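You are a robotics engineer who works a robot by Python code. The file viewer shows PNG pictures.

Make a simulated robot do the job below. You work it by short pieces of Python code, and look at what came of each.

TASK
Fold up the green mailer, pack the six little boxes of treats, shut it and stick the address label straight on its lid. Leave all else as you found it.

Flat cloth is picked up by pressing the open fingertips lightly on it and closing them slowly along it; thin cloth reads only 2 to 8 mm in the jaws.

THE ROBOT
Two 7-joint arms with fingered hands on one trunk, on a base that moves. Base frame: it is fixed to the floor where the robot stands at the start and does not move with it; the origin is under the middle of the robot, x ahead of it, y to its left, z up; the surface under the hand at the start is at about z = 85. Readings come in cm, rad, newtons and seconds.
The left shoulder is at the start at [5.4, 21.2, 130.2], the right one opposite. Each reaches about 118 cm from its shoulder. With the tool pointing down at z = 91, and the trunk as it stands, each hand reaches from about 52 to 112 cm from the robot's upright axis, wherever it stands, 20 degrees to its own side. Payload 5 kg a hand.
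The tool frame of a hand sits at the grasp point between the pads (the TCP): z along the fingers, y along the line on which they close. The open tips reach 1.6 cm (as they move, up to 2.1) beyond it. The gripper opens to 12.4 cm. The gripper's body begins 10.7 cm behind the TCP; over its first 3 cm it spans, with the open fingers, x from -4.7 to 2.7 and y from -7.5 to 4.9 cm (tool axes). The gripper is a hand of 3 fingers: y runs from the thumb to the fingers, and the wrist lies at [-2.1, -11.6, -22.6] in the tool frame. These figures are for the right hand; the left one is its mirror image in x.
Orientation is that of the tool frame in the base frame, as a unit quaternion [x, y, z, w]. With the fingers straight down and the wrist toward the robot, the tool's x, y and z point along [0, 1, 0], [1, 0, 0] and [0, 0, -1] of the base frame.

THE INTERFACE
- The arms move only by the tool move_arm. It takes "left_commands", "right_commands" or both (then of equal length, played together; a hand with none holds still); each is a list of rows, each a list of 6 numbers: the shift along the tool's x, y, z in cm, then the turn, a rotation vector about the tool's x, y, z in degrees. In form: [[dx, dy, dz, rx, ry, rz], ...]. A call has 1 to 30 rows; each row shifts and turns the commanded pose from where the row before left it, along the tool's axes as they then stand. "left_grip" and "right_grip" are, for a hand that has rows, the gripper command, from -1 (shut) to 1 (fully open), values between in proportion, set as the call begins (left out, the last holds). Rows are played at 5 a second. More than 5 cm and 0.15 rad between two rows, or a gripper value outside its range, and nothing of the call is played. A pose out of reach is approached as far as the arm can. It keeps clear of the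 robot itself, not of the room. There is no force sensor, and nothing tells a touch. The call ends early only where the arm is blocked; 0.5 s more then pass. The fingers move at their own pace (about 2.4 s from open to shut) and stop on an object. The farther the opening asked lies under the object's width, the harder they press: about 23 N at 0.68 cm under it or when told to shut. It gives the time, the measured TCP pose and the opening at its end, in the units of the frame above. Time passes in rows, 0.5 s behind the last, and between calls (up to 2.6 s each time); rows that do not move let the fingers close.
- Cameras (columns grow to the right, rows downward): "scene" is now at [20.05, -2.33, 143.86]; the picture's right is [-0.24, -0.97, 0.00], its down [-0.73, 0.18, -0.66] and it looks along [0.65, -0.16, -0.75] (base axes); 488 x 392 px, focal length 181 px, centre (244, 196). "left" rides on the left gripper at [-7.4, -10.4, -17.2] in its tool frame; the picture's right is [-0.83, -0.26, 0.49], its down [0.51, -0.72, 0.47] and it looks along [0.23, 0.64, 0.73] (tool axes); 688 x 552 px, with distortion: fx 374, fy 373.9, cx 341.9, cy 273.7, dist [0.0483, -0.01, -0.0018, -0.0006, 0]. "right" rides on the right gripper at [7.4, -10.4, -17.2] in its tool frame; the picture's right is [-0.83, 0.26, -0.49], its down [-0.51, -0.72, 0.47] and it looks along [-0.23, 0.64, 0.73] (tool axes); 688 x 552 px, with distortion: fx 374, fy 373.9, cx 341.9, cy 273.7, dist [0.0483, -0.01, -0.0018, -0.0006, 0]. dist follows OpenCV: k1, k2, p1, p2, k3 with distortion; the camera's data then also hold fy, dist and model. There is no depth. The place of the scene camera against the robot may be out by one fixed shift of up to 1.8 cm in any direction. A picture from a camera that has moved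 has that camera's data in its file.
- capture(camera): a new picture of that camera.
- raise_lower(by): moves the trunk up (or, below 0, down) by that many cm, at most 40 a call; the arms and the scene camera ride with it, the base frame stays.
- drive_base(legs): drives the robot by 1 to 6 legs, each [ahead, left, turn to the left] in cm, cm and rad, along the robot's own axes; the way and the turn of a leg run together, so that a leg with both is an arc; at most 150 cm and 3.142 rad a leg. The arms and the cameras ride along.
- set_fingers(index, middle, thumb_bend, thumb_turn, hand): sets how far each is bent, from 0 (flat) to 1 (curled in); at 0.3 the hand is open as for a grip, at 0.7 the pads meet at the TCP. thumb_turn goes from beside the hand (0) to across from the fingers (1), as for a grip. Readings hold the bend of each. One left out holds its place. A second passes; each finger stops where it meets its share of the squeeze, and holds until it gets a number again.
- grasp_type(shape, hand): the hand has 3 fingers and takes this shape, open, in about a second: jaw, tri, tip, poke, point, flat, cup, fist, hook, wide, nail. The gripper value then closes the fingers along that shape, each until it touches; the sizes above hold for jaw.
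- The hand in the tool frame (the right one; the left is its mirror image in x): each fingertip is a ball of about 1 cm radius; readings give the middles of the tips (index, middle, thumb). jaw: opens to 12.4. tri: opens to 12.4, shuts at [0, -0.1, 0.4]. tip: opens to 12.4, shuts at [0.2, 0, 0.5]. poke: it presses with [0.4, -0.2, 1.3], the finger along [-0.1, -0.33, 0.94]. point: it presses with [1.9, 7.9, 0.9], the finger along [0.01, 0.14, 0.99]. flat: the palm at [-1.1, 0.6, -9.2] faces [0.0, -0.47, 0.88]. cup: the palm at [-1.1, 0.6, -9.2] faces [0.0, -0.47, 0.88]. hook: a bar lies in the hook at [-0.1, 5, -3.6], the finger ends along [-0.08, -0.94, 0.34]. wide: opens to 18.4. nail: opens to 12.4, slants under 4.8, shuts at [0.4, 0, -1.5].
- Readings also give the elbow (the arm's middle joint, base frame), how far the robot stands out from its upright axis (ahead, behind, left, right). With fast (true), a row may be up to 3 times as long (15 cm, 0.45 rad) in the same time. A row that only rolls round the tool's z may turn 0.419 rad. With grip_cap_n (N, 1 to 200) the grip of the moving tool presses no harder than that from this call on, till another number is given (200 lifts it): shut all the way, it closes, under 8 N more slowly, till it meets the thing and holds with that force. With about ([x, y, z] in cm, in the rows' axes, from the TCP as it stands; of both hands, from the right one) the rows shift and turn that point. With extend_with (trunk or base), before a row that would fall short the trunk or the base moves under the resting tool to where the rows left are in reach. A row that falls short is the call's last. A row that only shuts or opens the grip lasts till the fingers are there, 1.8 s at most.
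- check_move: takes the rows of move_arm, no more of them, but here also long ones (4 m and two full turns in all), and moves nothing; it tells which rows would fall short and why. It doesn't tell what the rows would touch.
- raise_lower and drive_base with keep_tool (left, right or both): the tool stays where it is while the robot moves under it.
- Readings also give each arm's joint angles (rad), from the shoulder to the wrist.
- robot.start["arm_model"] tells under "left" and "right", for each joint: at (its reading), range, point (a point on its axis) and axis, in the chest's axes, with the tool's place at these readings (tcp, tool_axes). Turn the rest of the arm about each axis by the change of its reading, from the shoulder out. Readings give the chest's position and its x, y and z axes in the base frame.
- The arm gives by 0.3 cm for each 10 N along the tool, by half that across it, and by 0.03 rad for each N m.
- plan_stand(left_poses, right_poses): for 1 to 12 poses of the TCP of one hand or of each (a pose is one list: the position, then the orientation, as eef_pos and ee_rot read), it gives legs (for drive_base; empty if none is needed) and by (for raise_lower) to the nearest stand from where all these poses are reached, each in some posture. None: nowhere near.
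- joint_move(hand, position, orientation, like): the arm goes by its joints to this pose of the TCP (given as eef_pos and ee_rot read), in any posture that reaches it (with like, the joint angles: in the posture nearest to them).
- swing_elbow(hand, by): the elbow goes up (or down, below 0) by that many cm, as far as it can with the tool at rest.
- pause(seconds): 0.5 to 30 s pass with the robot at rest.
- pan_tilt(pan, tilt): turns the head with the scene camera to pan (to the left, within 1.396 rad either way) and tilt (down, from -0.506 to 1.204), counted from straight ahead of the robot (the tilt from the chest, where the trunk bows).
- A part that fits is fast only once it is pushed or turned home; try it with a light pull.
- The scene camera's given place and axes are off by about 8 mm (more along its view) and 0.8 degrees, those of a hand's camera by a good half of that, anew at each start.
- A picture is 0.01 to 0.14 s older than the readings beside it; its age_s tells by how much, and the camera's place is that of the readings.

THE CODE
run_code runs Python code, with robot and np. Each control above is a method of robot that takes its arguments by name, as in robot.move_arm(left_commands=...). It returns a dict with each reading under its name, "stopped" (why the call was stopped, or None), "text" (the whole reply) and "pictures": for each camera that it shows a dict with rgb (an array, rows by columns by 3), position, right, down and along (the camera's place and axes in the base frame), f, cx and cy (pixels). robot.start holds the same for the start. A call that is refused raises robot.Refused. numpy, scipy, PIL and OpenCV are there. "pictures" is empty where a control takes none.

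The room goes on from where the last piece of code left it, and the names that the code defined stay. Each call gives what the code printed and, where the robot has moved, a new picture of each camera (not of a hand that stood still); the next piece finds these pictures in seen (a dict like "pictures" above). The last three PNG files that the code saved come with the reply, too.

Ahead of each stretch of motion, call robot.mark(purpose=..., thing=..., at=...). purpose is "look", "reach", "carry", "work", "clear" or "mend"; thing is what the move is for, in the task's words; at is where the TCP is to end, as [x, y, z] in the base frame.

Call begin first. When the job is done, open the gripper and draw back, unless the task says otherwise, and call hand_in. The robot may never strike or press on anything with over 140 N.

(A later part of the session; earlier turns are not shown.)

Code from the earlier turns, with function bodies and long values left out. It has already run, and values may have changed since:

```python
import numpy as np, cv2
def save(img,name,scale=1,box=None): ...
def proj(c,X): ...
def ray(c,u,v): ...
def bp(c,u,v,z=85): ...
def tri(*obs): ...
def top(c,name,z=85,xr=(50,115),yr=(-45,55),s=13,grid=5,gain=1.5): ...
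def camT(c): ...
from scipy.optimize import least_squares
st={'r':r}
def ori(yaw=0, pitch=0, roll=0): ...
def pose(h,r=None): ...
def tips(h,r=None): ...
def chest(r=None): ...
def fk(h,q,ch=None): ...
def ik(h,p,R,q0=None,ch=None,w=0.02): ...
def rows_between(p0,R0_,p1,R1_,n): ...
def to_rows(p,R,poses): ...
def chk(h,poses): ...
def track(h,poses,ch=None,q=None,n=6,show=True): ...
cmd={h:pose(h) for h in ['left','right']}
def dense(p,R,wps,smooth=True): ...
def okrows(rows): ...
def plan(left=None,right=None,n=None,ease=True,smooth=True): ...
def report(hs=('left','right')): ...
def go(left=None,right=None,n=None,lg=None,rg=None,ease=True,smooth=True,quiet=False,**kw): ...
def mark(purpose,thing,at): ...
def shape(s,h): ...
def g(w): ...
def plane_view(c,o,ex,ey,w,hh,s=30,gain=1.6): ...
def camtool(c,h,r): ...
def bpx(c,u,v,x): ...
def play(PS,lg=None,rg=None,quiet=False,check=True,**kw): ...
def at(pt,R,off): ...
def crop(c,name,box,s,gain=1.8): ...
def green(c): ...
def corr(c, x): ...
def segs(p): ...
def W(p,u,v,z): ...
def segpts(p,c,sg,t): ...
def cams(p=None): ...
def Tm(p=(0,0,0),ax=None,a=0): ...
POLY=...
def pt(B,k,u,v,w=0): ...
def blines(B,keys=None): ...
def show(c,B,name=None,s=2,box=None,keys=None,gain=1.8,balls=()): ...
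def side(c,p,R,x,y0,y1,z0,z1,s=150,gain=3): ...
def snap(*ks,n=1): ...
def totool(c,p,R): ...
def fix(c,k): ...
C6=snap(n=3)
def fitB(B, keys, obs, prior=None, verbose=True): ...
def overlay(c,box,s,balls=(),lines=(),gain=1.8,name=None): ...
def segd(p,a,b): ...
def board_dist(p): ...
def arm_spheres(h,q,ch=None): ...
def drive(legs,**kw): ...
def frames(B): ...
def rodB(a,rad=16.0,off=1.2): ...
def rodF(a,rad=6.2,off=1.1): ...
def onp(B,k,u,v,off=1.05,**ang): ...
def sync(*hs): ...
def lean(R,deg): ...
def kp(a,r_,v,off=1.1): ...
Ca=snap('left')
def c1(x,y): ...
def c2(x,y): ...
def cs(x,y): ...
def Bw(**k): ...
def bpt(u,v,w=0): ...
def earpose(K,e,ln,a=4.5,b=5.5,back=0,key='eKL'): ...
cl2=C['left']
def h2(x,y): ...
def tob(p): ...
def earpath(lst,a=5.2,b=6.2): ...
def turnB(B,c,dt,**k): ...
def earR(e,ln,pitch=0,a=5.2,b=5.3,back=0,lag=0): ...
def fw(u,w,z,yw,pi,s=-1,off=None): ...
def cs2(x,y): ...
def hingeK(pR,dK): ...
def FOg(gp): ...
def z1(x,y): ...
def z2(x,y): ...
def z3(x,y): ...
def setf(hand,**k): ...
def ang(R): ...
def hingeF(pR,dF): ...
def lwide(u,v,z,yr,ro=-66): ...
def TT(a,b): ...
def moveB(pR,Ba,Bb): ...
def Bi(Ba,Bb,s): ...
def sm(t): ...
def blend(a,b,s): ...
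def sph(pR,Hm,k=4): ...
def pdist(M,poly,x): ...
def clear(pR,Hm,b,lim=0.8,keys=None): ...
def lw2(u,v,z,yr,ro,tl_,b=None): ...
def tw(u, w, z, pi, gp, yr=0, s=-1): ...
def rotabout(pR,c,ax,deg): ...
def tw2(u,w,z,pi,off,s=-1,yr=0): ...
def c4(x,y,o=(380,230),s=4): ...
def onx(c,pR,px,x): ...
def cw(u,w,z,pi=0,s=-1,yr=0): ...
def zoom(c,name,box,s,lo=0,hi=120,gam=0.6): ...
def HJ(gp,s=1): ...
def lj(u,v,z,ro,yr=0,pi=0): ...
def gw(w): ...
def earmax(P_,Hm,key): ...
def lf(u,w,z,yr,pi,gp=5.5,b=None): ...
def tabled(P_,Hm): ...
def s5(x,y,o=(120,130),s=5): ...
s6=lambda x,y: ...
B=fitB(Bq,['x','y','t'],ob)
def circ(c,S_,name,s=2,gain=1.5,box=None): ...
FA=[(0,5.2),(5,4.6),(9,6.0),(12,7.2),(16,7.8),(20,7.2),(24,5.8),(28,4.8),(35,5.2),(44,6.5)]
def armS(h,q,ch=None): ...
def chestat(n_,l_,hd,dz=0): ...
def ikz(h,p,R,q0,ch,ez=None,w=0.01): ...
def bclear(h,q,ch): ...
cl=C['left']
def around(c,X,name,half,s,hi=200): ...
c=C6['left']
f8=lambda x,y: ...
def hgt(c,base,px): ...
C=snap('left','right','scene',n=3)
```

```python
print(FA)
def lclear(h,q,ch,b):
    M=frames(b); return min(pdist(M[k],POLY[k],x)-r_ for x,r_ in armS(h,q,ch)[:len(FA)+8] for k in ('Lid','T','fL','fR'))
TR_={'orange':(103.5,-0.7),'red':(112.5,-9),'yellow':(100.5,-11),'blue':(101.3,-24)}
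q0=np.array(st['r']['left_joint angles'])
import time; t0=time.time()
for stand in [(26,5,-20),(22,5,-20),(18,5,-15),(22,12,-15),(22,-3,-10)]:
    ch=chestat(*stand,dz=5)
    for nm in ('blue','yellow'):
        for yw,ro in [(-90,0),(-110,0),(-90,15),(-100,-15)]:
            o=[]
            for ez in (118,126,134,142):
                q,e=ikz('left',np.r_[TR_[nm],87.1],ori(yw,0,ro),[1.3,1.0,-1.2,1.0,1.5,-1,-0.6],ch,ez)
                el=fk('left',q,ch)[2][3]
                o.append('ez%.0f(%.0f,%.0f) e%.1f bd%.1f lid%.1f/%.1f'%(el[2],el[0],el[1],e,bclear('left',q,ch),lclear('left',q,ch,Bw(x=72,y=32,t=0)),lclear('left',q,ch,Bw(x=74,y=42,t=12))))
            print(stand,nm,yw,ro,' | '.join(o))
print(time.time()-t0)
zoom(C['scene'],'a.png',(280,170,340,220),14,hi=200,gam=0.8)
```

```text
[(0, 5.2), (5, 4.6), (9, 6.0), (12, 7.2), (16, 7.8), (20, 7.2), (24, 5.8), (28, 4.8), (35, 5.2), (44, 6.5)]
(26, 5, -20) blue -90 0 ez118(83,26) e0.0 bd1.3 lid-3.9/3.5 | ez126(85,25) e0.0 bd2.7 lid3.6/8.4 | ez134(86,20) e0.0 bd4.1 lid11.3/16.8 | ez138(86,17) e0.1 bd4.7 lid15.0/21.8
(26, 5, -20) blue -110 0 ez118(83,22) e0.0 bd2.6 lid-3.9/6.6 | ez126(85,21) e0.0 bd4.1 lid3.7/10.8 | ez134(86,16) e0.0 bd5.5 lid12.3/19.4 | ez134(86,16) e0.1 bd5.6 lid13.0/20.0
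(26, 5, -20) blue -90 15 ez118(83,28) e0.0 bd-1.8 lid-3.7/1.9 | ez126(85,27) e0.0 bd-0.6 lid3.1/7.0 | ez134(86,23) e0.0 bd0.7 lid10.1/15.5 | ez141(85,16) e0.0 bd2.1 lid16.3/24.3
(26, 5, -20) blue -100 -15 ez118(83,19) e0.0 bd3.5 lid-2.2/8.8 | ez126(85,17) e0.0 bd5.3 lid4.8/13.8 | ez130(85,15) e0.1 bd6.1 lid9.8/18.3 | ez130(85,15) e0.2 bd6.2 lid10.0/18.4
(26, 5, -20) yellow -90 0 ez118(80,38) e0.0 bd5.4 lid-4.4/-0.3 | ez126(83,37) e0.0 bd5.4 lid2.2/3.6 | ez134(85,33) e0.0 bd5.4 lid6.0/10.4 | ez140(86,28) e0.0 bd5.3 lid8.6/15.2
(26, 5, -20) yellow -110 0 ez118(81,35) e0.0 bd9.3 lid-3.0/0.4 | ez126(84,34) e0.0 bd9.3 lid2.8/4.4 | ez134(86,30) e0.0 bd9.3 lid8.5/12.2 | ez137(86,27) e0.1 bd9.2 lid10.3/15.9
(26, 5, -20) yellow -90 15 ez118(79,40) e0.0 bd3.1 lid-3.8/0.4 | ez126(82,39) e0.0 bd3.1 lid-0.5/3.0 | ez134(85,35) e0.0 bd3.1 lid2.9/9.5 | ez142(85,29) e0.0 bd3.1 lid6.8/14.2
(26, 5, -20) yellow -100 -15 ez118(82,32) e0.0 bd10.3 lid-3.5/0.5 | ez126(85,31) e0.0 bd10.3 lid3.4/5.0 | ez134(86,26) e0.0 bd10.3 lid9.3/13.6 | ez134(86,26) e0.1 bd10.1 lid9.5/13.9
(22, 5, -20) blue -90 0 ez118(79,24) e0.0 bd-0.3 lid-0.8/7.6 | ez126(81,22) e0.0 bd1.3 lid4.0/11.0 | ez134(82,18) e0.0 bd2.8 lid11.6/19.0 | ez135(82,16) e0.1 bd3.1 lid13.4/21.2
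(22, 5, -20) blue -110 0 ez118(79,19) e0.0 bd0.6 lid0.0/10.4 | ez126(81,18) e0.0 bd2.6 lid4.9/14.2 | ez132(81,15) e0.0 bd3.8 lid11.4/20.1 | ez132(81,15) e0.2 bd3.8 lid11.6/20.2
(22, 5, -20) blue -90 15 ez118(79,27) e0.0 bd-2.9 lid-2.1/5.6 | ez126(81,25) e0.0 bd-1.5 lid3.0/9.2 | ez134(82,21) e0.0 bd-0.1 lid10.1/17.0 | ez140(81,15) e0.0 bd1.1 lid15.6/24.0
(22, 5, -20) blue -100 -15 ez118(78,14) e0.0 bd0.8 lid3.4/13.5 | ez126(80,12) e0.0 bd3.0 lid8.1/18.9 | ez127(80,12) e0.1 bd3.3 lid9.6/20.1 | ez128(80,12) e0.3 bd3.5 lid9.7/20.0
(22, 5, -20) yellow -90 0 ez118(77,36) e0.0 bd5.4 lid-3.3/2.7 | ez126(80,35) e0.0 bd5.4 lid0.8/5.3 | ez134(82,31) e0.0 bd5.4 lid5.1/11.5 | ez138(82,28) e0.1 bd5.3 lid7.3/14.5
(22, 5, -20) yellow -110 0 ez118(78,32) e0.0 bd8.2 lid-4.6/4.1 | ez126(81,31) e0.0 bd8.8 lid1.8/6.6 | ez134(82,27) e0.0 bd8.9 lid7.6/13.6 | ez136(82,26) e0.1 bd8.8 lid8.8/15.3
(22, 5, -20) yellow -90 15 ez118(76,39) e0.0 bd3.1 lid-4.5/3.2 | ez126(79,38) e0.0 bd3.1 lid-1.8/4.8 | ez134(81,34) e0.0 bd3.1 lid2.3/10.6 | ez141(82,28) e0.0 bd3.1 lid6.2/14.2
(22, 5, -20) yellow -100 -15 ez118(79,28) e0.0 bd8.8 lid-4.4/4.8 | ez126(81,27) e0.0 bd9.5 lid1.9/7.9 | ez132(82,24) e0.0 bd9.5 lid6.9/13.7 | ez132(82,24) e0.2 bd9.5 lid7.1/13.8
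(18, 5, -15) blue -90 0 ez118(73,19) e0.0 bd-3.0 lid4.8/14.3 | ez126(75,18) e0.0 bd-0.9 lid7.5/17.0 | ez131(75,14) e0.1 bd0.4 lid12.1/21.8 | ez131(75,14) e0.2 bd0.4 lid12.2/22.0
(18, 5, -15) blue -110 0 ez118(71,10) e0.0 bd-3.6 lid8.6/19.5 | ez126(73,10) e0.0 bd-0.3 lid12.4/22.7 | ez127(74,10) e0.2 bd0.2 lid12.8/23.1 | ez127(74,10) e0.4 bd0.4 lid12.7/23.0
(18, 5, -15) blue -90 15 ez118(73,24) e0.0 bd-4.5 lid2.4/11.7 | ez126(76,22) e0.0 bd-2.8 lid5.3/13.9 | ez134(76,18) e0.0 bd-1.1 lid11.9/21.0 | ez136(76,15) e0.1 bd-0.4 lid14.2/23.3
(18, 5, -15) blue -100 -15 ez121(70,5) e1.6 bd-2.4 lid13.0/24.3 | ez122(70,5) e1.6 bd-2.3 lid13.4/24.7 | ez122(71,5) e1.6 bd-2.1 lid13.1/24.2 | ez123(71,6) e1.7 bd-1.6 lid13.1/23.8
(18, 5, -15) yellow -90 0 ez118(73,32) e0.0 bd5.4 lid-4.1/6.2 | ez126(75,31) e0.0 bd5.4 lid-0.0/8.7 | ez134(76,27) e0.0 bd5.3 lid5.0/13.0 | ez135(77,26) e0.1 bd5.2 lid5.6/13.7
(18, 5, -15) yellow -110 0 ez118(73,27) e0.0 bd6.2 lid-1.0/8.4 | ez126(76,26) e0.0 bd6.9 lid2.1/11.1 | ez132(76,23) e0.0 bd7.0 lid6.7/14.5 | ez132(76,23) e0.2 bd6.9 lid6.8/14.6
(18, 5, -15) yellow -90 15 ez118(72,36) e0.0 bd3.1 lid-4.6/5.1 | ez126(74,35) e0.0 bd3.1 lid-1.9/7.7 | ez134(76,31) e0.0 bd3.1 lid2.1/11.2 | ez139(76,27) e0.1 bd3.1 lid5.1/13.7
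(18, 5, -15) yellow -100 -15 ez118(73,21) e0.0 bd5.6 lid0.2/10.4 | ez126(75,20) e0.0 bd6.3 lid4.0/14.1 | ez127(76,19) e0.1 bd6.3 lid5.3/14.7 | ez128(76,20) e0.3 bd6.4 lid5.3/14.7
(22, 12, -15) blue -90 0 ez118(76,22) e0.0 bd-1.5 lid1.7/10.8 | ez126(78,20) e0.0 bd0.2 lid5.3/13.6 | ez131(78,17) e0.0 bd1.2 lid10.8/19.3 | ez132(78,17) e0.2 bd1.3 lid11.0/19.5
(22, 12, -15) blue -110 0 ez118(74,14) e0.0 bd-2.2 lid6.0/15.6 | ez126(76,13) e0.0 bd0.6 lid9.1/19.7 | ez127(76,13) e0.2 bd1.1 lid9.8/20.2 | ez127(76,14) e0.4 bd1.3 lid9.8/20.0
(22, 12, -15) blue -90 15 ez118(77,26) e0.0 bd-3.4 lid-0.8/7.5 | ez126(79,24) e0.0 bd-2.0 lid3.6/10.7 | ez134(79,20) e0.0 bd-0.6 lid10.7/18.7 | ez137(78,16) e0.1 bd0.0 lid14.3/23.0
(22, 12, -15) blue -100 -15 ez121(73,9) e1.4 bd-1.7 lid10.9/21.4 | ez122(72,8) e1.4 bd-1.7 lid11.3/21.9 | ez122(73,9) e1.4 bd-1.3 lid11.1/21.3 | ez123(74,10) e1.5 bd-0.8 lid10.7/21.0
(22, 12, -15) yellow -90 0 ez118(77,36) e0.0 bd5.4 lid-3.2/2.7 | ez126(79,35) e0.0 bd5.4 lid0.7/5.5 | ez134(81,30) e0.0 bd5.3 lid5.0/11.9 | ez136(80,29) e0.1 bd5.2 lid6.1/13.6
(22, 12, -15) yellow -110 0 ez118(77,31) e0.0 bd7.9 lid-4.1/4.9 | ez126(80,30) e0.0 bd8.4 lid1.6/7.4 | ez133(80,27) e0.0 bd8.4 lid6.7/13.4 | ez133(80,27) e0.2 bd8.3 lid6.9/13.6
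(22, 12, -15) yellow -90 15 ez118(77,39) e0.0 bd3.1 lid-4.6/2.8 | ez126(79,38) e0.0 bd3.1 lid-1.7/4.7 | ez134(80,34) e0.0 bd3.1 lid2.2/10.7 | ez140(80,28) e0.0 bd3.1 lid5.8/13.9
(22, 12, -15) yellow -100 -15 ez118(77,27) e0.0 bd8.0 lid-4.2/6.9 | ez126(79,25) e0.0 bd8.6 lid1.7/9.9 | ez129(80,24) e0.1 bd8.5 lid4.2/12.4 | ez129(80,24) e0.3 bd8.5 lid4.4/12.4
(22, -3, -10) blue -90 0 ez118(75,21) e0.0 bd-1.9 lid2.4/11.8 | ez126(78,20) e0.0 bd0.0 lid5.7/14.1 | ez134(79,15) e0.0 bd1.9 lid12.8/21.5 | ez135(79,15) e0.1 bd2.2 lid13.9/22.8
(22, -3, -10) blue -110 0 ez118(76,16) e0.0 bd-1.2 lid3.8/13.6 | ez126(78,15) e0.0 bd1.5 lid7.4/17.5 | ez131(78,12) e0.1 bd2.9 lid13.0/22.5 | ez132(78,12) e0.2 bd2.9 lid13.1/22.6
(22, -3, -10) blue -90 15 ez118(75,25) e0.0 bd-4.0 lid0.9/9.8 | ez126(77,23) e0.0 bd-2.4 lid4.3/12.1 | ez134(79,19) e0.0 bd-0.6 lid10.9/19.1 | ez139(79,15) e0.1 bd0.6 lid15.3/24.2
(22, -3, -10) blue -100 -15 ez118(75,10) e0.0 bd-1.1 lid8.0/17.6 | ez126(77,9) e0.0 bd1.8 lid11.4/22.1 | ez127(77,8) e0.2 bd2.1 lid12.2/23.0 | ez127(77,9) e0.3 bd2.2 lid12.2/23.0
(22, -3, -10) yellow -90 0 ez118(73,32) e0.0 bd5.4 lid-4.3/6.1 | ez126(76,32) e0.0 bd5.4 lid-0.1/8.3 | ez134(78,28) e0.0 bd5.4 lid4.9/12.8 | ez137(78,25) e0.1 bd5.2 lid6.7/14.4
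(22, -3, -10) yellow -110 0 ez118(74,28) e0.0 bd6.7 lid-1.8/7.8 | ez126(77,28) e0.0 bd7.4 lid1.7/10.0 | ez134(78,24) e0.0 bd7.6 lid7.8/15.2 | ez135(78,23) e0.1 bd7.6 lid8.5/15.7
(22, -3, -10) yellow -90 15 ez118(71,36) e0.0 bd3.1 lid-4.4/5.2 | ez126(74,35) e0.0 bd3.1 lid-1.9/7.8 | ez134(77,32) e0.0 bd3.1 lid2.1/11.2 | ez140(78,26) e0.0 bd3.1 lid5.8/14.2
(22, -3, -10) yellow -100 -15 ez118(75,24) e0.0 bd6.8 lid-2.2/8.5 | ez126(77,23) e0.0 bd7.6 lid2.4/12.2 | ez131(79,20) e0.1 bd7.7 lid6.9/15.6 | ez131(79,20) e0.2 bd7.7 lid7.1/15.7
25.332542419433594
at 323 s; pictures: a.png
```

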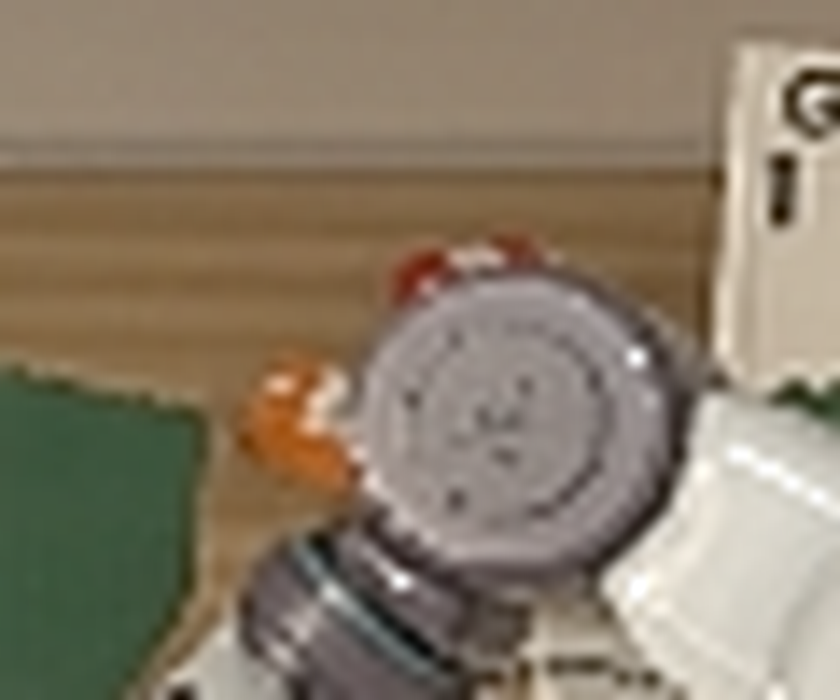

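```python
for stand in [(26,5,-20),(27,3,-10),(27,8,-25)]:
    ch=chestat(*stand,dz=5)
    for bx in [(72,42,0),(78,45,0),(80,48,10)]:
        b=Bw(x=bx[0],y=bx[1],t=bx[2])
        for v in (-5.5,5.5):
            P_=(frames(b)['base']@[0,v,0,1])[:3]; o=[]
            for z,ez in ((87.3,115),(87.3,130),(100,130)):
                q,e=ikz('left',np.r_[P_[:2],z],ori(bx[2]),[0.5,1.2,-1.0,2.0,0.8,-1,0],ch,ez)
                el=fk('left',q,ch)[2][3]
                o.append('el%s e%.1f q%s'%(el.round(0),e,q.round(1)))
            print(stand,bx,v,' | '.join(o))
        o=[]
        for nm,yw in (('blue',-95),('yellow',-80),('red',-80)):
            for ez in (115,125,133):
                q,e=ikz('left',np.r_[TR_[nm],87.1],ori(yw,0,0),[1.3,1.0,-1.2,1.0,1.5,-1,-0.6],ch,ez)
                o.append('%s%d e%.1f bd%.1f lid%.1f'%(nm[0],ez,e,bclear('left',q,ch),lclear('left',q,ch,b)))
        print('    ',' | '.join(o))
```

```text
(26, 5, -20) (72, 42, 0) -5.5 el[ 37.  71. 129.] e0.4 q[ 2.1  2.  -2.5  2.5  0.2 -0.9  1.3] | el[ 38.  71. 130.] e0.3 q[ 2.1  2.  -2.5  2.5  0.1 -0.9  1.4] | el[ 31.  70. 130.] e5.2 q[ 2.1  2.1 -2.1  2.5  1.  -0.9  0.8]
(26, 5, -20) (72, 42, 0) 5.5 el[ 18.  62. 116.] e0.0 q[ 2.4  2.5 -2.4  2.3  0.7 -0.9  0.5] | el[ 26.  69. 130.] e0.0 q[ 2.   2.2 -2.3  2.3  0.4 -0.7  1. ] | el[ 21.  68. 130.] e0.5 q[ 2.1  2.4 -2.   2.5  0.9 -0.9  0.6]
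     b115 e0.0 bd1.0 lid-0.0 | b125 e0.0 bd2.9 lid5.8 | b133 e0.0 bd4.3 lid14.3 | y115 e0.0 bd3.5 lid-4.5 | y125 e0.0 bd3.5 lid1.3 | y133 e0.0 bd3.5 lid8.3 | r115 e0.0 bd13.3 lid-3.1 | r125 e0.0 bd14.2 lid2.6 | r133 e0.0 bd14.2 lid10.7
(26, 5, -20) (78, 45, 0) -5.5 el[ 36.  70. 126.] e0.3 q[ 2.3  2.  -2.5  2.3  0.4 -0.9  1.1] | el[ 40.  71. 130.] e0.0 q[ 2.1  1.9 -2.4  2.3  0.3 -0.8  1.3] | el[ 34.  71. 130.] e1.0 q[ 2.1  2.1 -2.1  2.5  0.8 -1.   0.9]
(26, 5, -20) (78, 45, 0) 5.5 el[ 24.  64. 115.] e0.0 q[ 2.5  2.4 -2.4  2.2  0.7 -0.9  0.4] | el[ 31.  70. 130.] e0.0 q[ 2.1  2.1 -2.3  2.2  0.6 -0.6  0.9] | el[ 26.  69. 130.] e0.0 q[ 2.1  2.3 -2.   2.3  0.9 -0.9  0.6]
     b115 e0.0 bd1.0 lid5.0 | b125 e0.0 bd2.9 lid8.6 | b133 e0.0 bd4.3 lid16.5 | y115 e0.0 bd3.5 lid2.0 | y125 e0.0 bd3.5 lid3.4 | y133 e0.0 bd3.5 lid9.3 | r115 e0.0 bd13.3 lid2.4 | r125 e0.0 bd14.2 lid4.7 | r133 e0.0 bd14.2 lid11.5
(26, 5, -20) (80, 48, 10) -5.5 el[ 38.  70. 126.] e0.3 q[ 2.3  2.  -2.5  2.3  0.4 -0.9  1.3] | el[ 42.  71. 130.] e0.0 q[ 2.1  1.9 -2.4  2.3  0.3 -0.9  1.4] | el[ 36.  71. 130.] e0.0 q[ 2.1  2.1 -2.1  2.4  0.7 -1.1  1.1]
(26, 5, -20) (80, 48, 10) 5.5 el[ 25.  64. 115.] e0.0 q[ 2.5  2.4 -2.4  2.2  0.6 -0.9  0.6] | el[ 32.  70. 130.] e0.0 q[ 2.1  2.1 -2.3  2.2  0.5 -0.7  1.1] | el[ 27.  69. 130.] e0.0 q[ 2.1  2.2 -2.   2.3  0.9 -0.9  0.8]
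     b115 e0.0 bd1.0 lid10.0 | b125 e0.0 bd2.9 lid13.8 | b133 e0.0 bd4.3 lid20.9 | y115 e0.0 bd3.5 lid7.2 | y125 e0.0 bd3.5 lid8.2 | y133 e0.0 bd3.5 lid13.4 | r115 e0.0 bd13.3 lid6.2 | r125 e0.0 bd14.2 lid8.8 | r133 e0.0 bd14.2 lid15.3
(27, 3, -10) (72, 42, 0) -5.5 el[ 39.  71. 132.] e0.1 q[ 2.1  1.7 -2.5  2.4  0.2 -0.9  1.5] | el[ 39.  71. 132.] e0.0 q[ 2.1  1.7 -2.5  2.4  0.2 -0.9  1.5] | el[ 31.  70. 130.] e4.0 q[ 2.2  1.9 -2.2  2.5  0.9 -1.   0.9]
(27, 3, -10) (72, 42, 0) 5.5 el[ 20.  65. 119.] e0.3 q[ 2.4  2.3 -2.5  2.3  0.7 -0.8  0.6] | el[ 27.  70. 130.] e0.0 q[ 2.1  2.  -2.4  2.3  0.4 -0.7  1. ] | el[ 21.  68. 130.] e0.0 q[ 2.1  2.1 -2.   2.4  0.9 -0.9  0.7]
     b115 e0.0 bd0.0 lid2.3 | b125 e0.0 bd2.0 lid6.7 | b133 e0.0 bd3.5 lid15.1 | y115 e0.0 bd3.5 lid-2.9 | y125 e0.0 bd3.5 lid1.3 | y133 e0.0 bd3.5 lid8.3 | r115 e0.0 bd12.2 lid-1.2 | r125 e0.0 bd13.5 lid2.9 | r133 e0.0 bd13.6 lid11.2
(27, 3, -10) (78, 45, 0) -5.5 el[ 40.  71. 131.] e0.1 q[ 2.2  1.7 -2.5  2.3  0.3 -0.8  1.3] | el[ 41.  71. 131.] e0.0 q[ 2.2  1.7 -2.5  2.3  0.3 -0.8  1.4] | el[ 34.  71. 130.] e0.0 q[ 2.2  1.9 -2.2  2.5  0.7 -1.   1. ]
(27, 3, -10) (78, 45, 0) 5.5 el[ 27.  68. 123.] e0.3 q[ 2.4  2.1 -2.5  2.2  0.7 -0.8  0.7] | el[ 31.  70. 130.] e0.0 q[ 2.1  1.9 -2.4  2.2  0.6 -0.6  0.9] | el[ 26.  70. 130.] e0.0 q[ 2.1  2.  -2.   2.3  0.9 -0.9  0.6]
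     b115 e0.0 bd0.0 lid6.8 | b125 e0.0 bd2.0 lid10.4 | b133 e0.0 bd3.5 lid18.0 | y115 e0.0 bd3.5 lid3.1 | y125 e0.0 bd3.5 lid4.7 | y133 e0.0 bd3.5 lid10.1 | r115 e0.0 bd12.2 lid3.5 | r125 e0.0 bd13.5 lid6.2 | r133 e0.0 bd13.6 lid12.7
(27, 3, -10) (80, 48, 10) -5.5 el[ 42.  70. 132.] e0.1 q[ 2.2  1.7 -2.5  2.2  0.4 -0.9  1.5] | el[ 42.  70. 132.] e0.0 q[ 2.2  1.7 -2.5  2.2  0.3 -0.9  1.5] | el[ 36.  71. 130.] e0.0 q[ 2.3  1.8 -2.2  2.4  0.7 -1.1  1.1]
(27, 3, -10) (80, 48, 10) 5.5 el[ 27.  68. 123.] e0.3 q[ 2.5  2.1 -2.5  2.1  0.6 -0.8  0.8] | el[ 32.  71. 130.] e0.0 q[ 2.1  1.9 -2.4  2.1  0.5 -0.7  1.1] | el[ 27.  70. 130.] e0.0 q[ 2.1  2.  -2.   2.3  0.9 -0.9  0.8]
     b115 e0.0 bd0.0 lid12.3 | b125 e0.0 bd2.0 lid15.9 | b133 e0.0 bd3.5 lid22.6 | y115 e0.0 bd3.5 lid8.2 | y125 e0.0 bd3.5 lid9.9 | y133 e0.0 bd3.5 lid14.2 | r115 e0.0 bd12.2 lid7.9 | r125 e0.0 bd13.5 lid11.1 | r133 e0.0 bd13.6 lid16.4
(27, 8, -25) (72, 42, 0) -5.5 el[ 39.  73. 130.] e2.2 q[ 2.1  2.1 -2.5  2.5  0.2 -0.8  1.3] | el[ 40.  73. 131.] e2.1 q[ 2.   2.1 -2.5  2.5  0.1 -0.8  1.4] | el[ 33.  72. 130.] e7.1 q[ 2.1  2.2 -2.1  2.5  1.1 -0.9  0.7]
(27, 8, -25) (72, 42, 0) 5.5 el[ 22.  67. 122.] e0.2 q[ 2.2  2.5 -2.4  2.4  0.5 -0.8  0.7] | el[ 27.  71. 130.] e0.0 q[ 2.   2.4 -2.4  2.4  0.3 -0.7  1. ] | el[ 22.  69. 130.] e2.4 q[ 2.   2.5 -2.   2.5  1.  -0.8  0.5]
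     b115 e0.0 bd2.1 lid-1.9 | b125 e0.0 bd3.8 lid5.4 | b133 e0.0 bd5.1 lid14.0 | y115 e0.0 bd3.5 lid-4.0 | y125 e0.0 bd3.5 lid2.1 | y133 e0.0 bd3.5 lid8.8 | r115 e0.0 bd14.2 lid-5.5 | r125 e0.0 bd14.2 lid2.9 | r133 e0.0 bd14.2 lid10.9
(27, 8, -25) (78, 45, 0) -5.5 el[ 36.  71. 124.] e0.4 q[ 2.3  2.2 -2.5  2.4  0.3 -0.9  1.1] | el[ 42.  73. 130.] e0.0 q[ 2.1  2.  -2.4  2.4  0.2 -0.9  1.4] | el[ 36.  72. 130.] e3.1 q[ 2.1  2.2 -2.   2.5  0.9 -1.   0.9]
(27, 8, -25) (78, 45, 0) 5.5 el[ 25.  66. 116.] e0.0 q[ 2.4  2.5 -2.4  2.3  0.7 -0.9  0.5] | el[ 32.  72. 130.] e0.0 q[ 2.   2.3 -2.3  2.3  0.5 -0.7  1. ] | el[ 27.  71. 130.] e0.0 q[ 2.1  2.4 -2.   2.4  0.9 -0.9  0.7]
     b115 e0.0 bd2.1 lid3.0 | b125 e0.0 bd3.8 lid7.2 | b133 e0.0 bd5.1 lid15.4 | y115 e0.0 bd3.5 lid-0.4 | y125 e0.0 bd3.5 lid2.1 | y133 e0.0 bd3.5 lid8.7 | r115 e0.0 bd14.2 lid0.1 | r125 e0.0 bd14.2 lid3.3 | r133 e0.0 bd14.2 lid10.6
(27, 8, -25) (80, 48, 10) -5.5 el[ 37.  71. 122.] e0.4 q[ 2.3  2.2 -2.5  2.4  0.4 -1.   1.2] | el[ 44.  73. 130.] e0.0 q[ 2.1  2.  -2.4  2.4  0.3 -1.   1.5] | el[ 38.  73. 130.] e1.2 q[ 2.1  2.1 -2.   2.5  0.7 -1.1  1.1]
(27, 8, -25) (80, 48, 10) 5.5 el[ 25.  66. 115.] e0.0 q[ 2.4  2.5 -2.3  2.2  0.6 -1.   0.7] | el[ 32.  72. 130.] e0.0 q[ 2.   2.2 -2.3  2.2  0.4 -0.7  1.1] | el[ 27.  71. 130.] e0.0 q[ 2.1  2.4 -2.   2.4  0.8 -0.9  0.8]
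     b115 e0.0 bd2.1 lid7.7 | b125 e0.0 bd3.8 lid11.9 | b133 e0.0 bd5.1 lid19.4 | y115 e0.0 bd3.5 lid5.4 | y125 e0.0 bd3.5 lid6.0 | y133 e0.0 bd3.5 lid12.2 | r115 e0.0 bd14.2 lid4.6 | r125 e0.0 bd14.2 lid6.4 | r133 e0.0 bd14.2 lid13.5
at 323 s; pictures: none, as the robot has not moved
```

```python
C=snap('left','right',n=10); CA=C
zoom(C['right'],'a.png',(320,0,520,200),6,hi=50,gam=0.6)
zoom(C['left'],'b.png',(200,20,380,200),6,hi=110,gam=0.7)
```

```text
at 323 s; pictures: a.png, b.png
```

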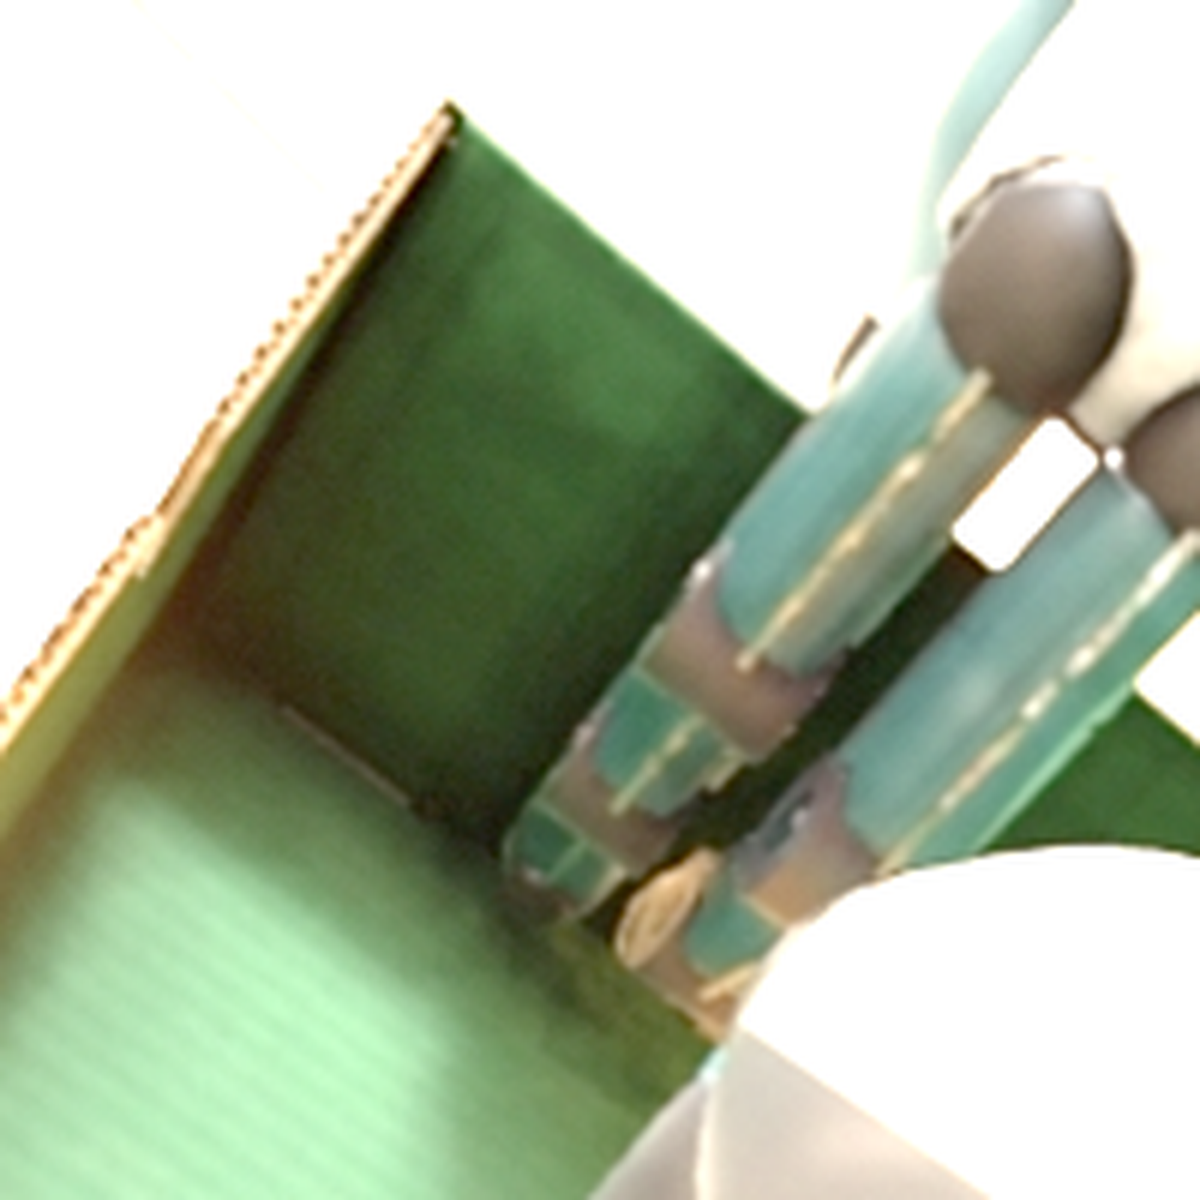

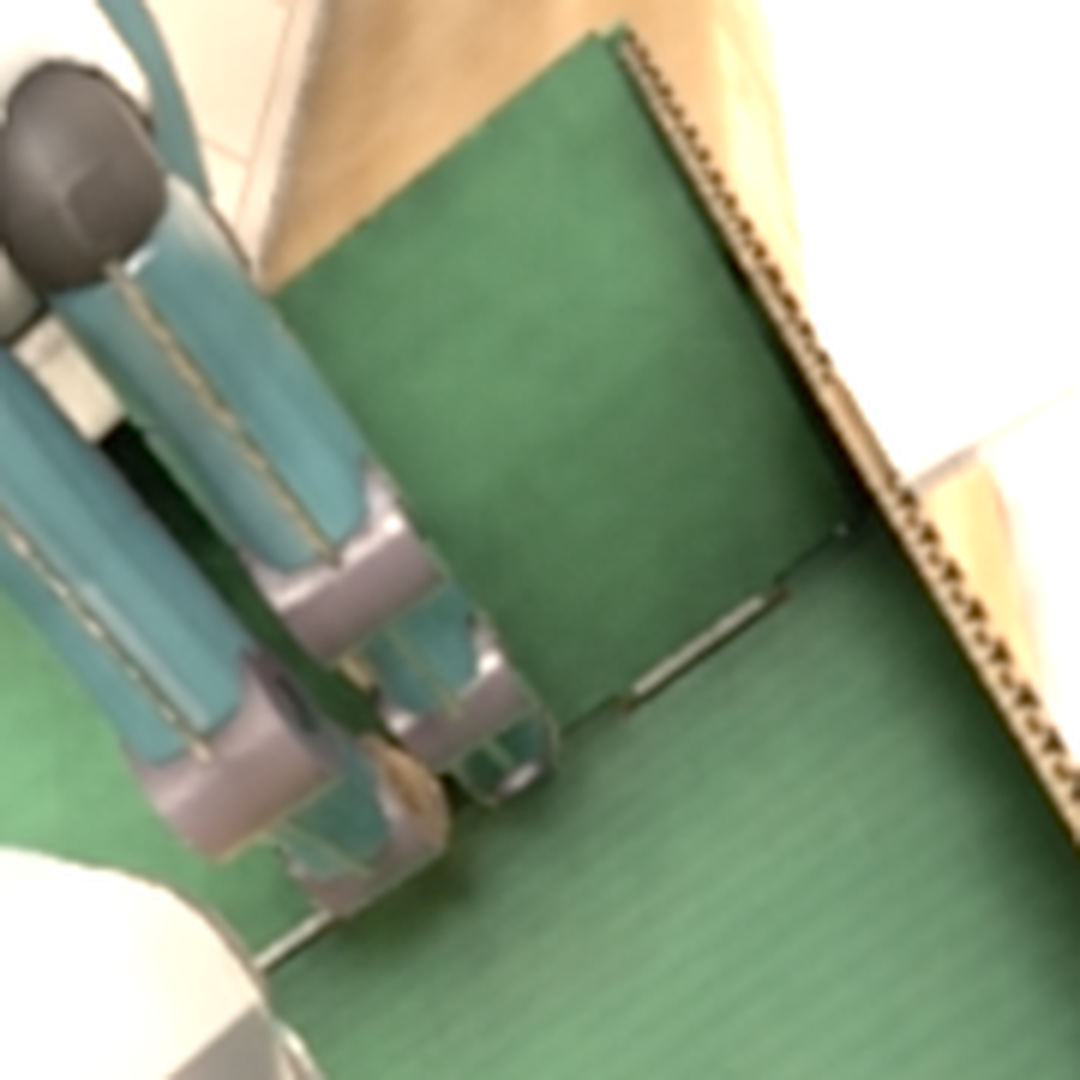

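```python
p,R=pose('left')
tgt=(p+[0,0,0.3],cmd['left'][1])
mark('clear','green mailer, left side wall',tgt[0])
r=go(left=[tgt],n=3,lg=gw(3.2))
print(r['text'])
C=snap('left','right','scene',n=10)
zoom(C['right'],'a.png',(320,0,520,200),6,hi=50,gam=0.6)
show(C['left'],B,'l.png',2)
```

```text
rows 3
left p [60.42 42.26 87.66] dev [ 0.09 -0.    0.23] rot [ 0.03 -0.11  0.24] gap 2.55 wide elbow [27.91 82.67 99.73] 
   tips [[60.0, 40.08, 87.15], [62.32, 40.83, 87.24], [59.71, 45.16, 87.35]] tool [[-0.86, 2.05, 0.51], [1.57, 1.79, 0.42], [-0.1, -2.99, 0.31]] 
   q [0.995, 0.648, -0.745, 1.861, 1.255, -1.309, -0.569]
clock: 323.8
left_eef_pos: [70.37, 22.01, 87.66]
left_ee_rot: [0.999, -0.051, 0.001, 0.0]
left_finger_gap: 2.55
left_shape: wide
left_bend: [0.63, 0.66, 0.6, 1.0]
left_fingertips: [[-0.86, 2.05, 0.51], [1.57, 1.79, 0.42], [-0.1, -2.99, 0.31]]
left_joint angles: [0.995, 0.648, -0.745, 1.861, 1.255, -1.309, -0.569]
left_elbow: [51.6, 70.36, 99.73]
right_eef_pos: [67.55, -1.67, 87.07]
right_ee_rot: [0.035, 0.999, 0.0, -0.003]
right_finger_gap: 0.57
right_shape: jaw
right_bend: [0.71, 0.71, 0.65, 1.0]
right_fingertips: [[0.67, 0.63, 0.42], [-1.51, 0.68, 0.29], [0.02, -1.71, 0.26]]
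right_joint angles: [1.257, 0.754, -1.002, 1.578, 1.686, -1.363, -1.169]
right_elbow: [26.84, -26.88, 108.62]
left joints allow a turn about the tool's z of: [2.793, -1.92]
trunk travel left (down, up): [-49.0, 7.3]
robot x, y, heading: [8.01, 33.42, -0.295]
stands out: [78.2, 26.0, 57.6, 61.3]
chest position: [11.38, 32.21, 130.96]
chest axes: [[0.8938, -0.2728, -0.3559], [0.2918, 0.9565, -0.0001], [0.3405, -0.1038, 0.9345]]
head pan, tilt: [-0.002, 0.6]
at 324 s; pictures: scene, left, a.png, l.png
```

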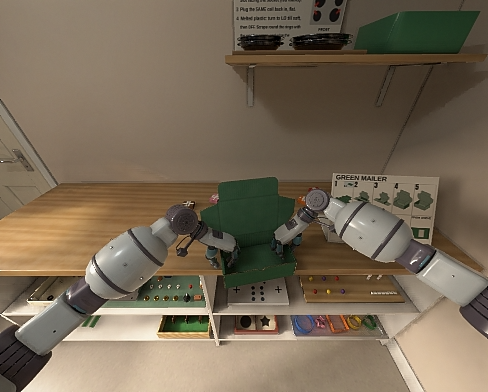

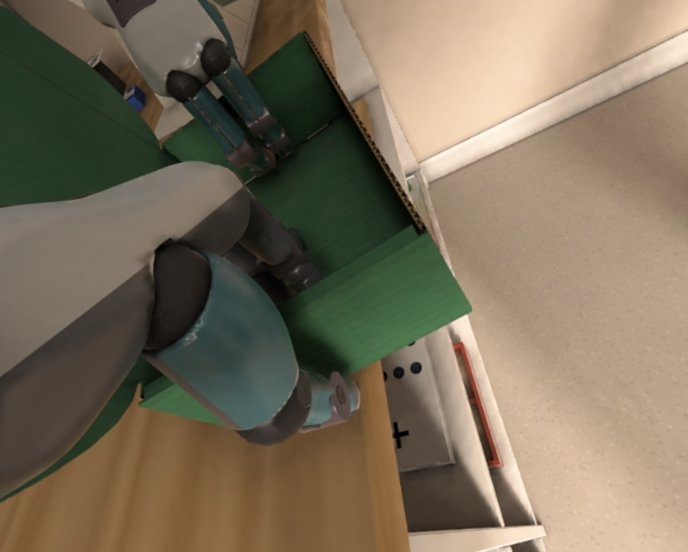

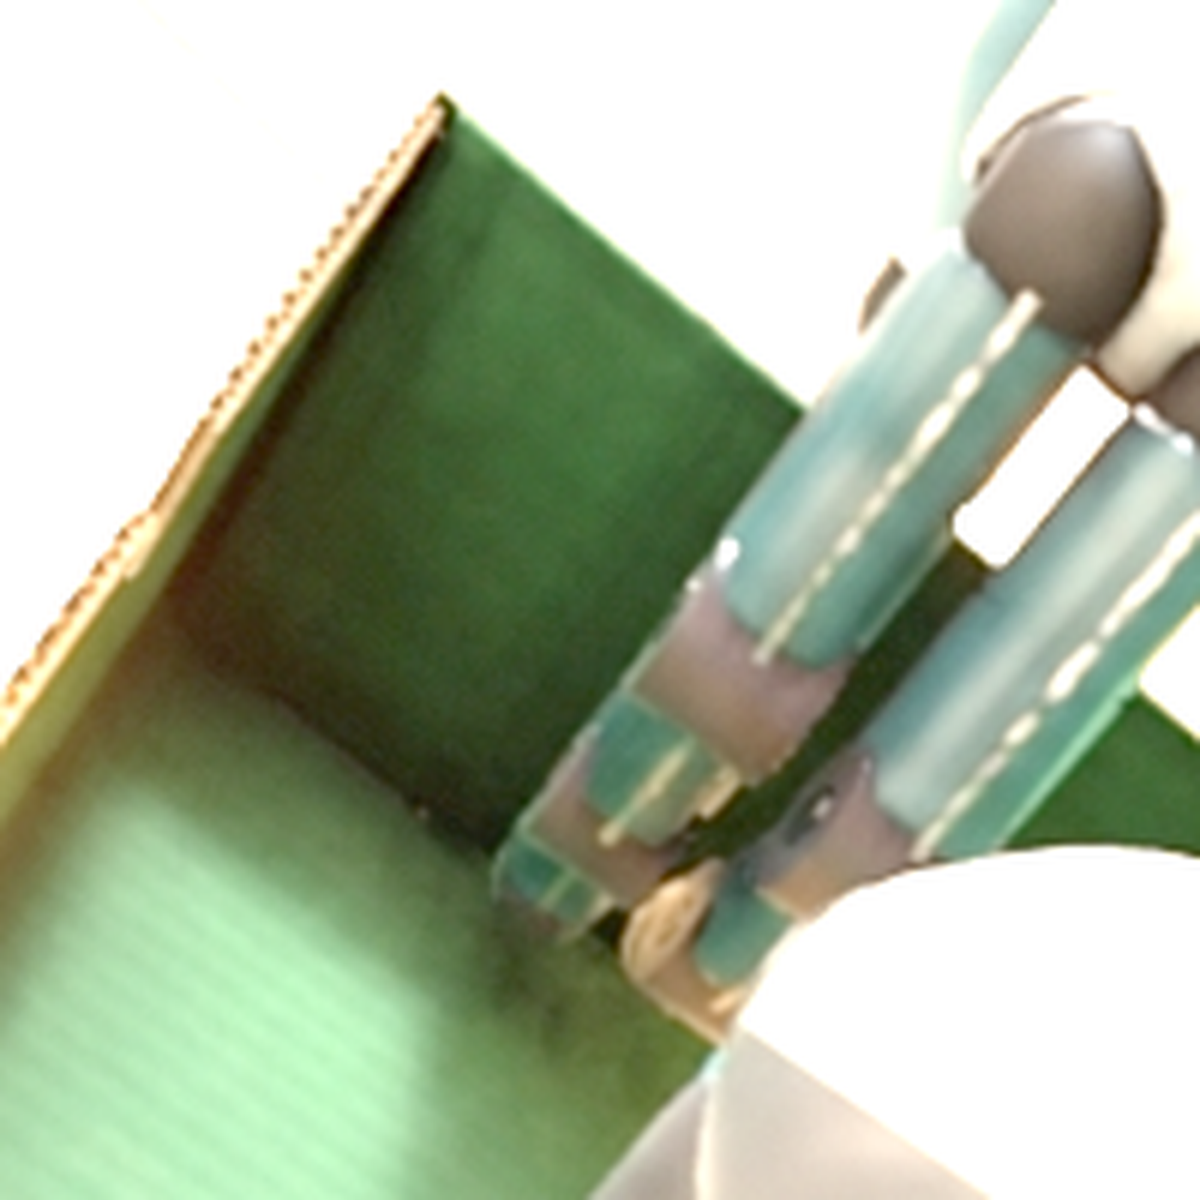

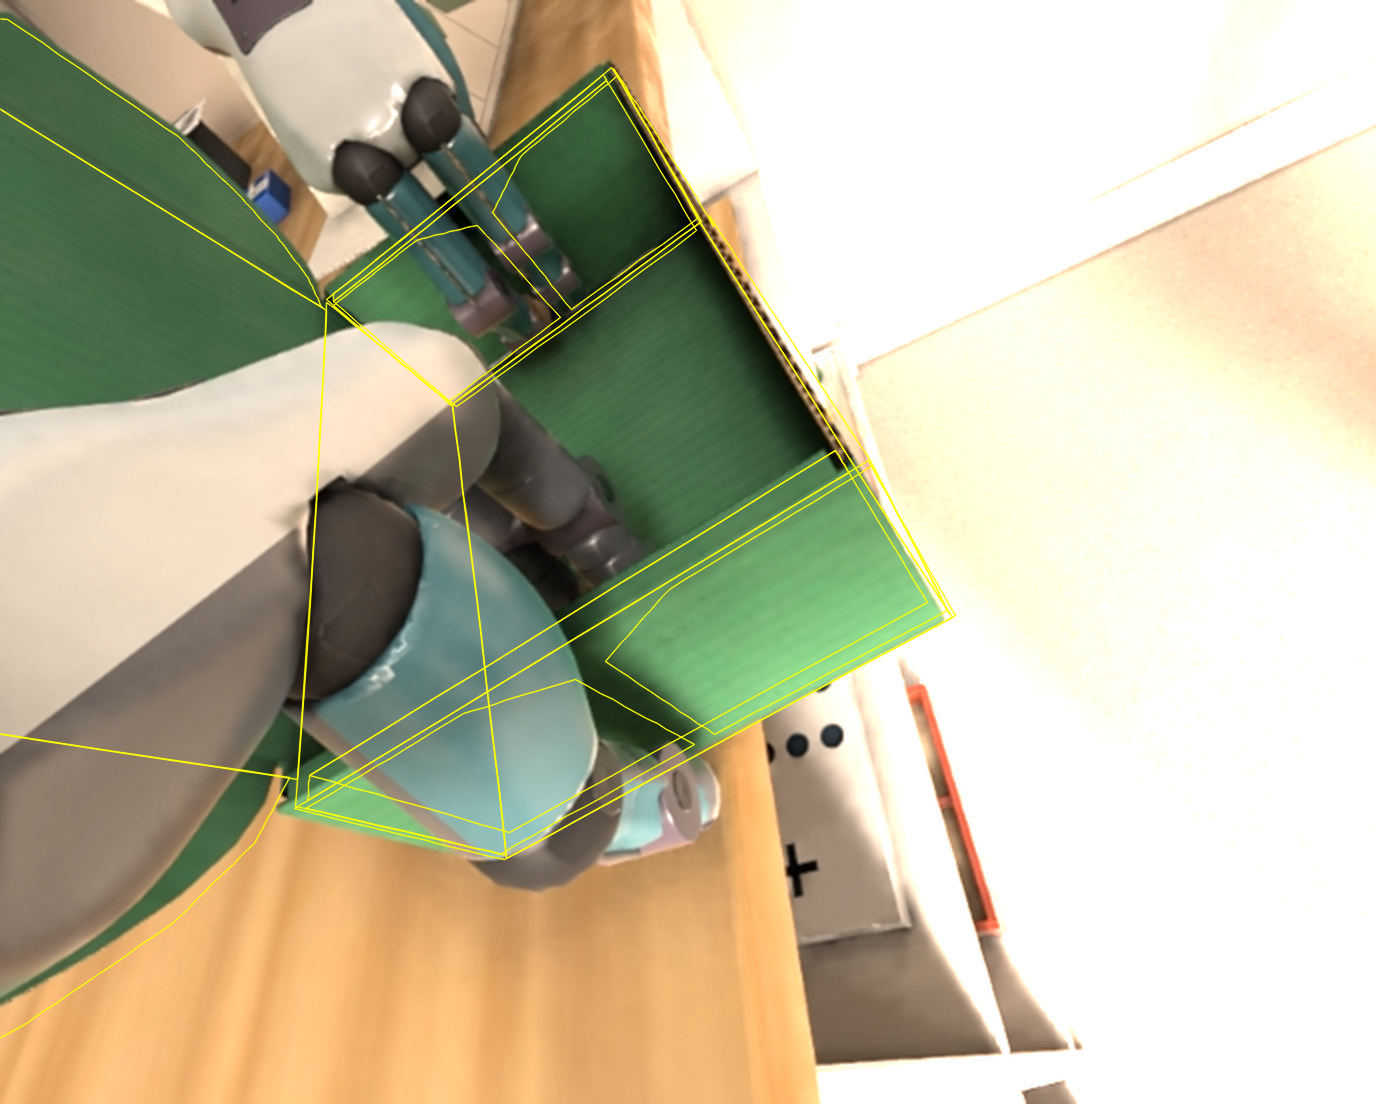

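```python
p,R=cmd['right']
mark('work','green mailer, right side wall: check that the tabs hold',p)
r=go(right=[(p+[0,0,0.1],R)],n=3,rg=g(3.0))
C=snap('left','right','scene',n=10)
zoom(C['left'],'b.png',(200,20,380,200),6,hi=110,gam=0.7)
show(C['right'],B,'r.png',2)
```

```text
rows 3
right p [64.93 18.74 87.3 ] dev [-0.   -0.17  0.2 ] rot [0.02 0.36 0.1 ] gap 3.04 jaw elbow [ 33.71 -17.51 108.62] 
   tips [[63.73, 20.28, 87.11], [65.93, 21.2, 86.94], [65.04, 17.57, 87.27]] tool [[0.81, 1.77, 0.2], [-1.54, 2.16, 0.35], [0.17, -1.16, 0.03]] 
   q [1.257, 0.756, -1.0, 1.58, 1.686, -1.365, -1.168]
at 326 s; pictures: scene, right, left, b.png, r.png
```

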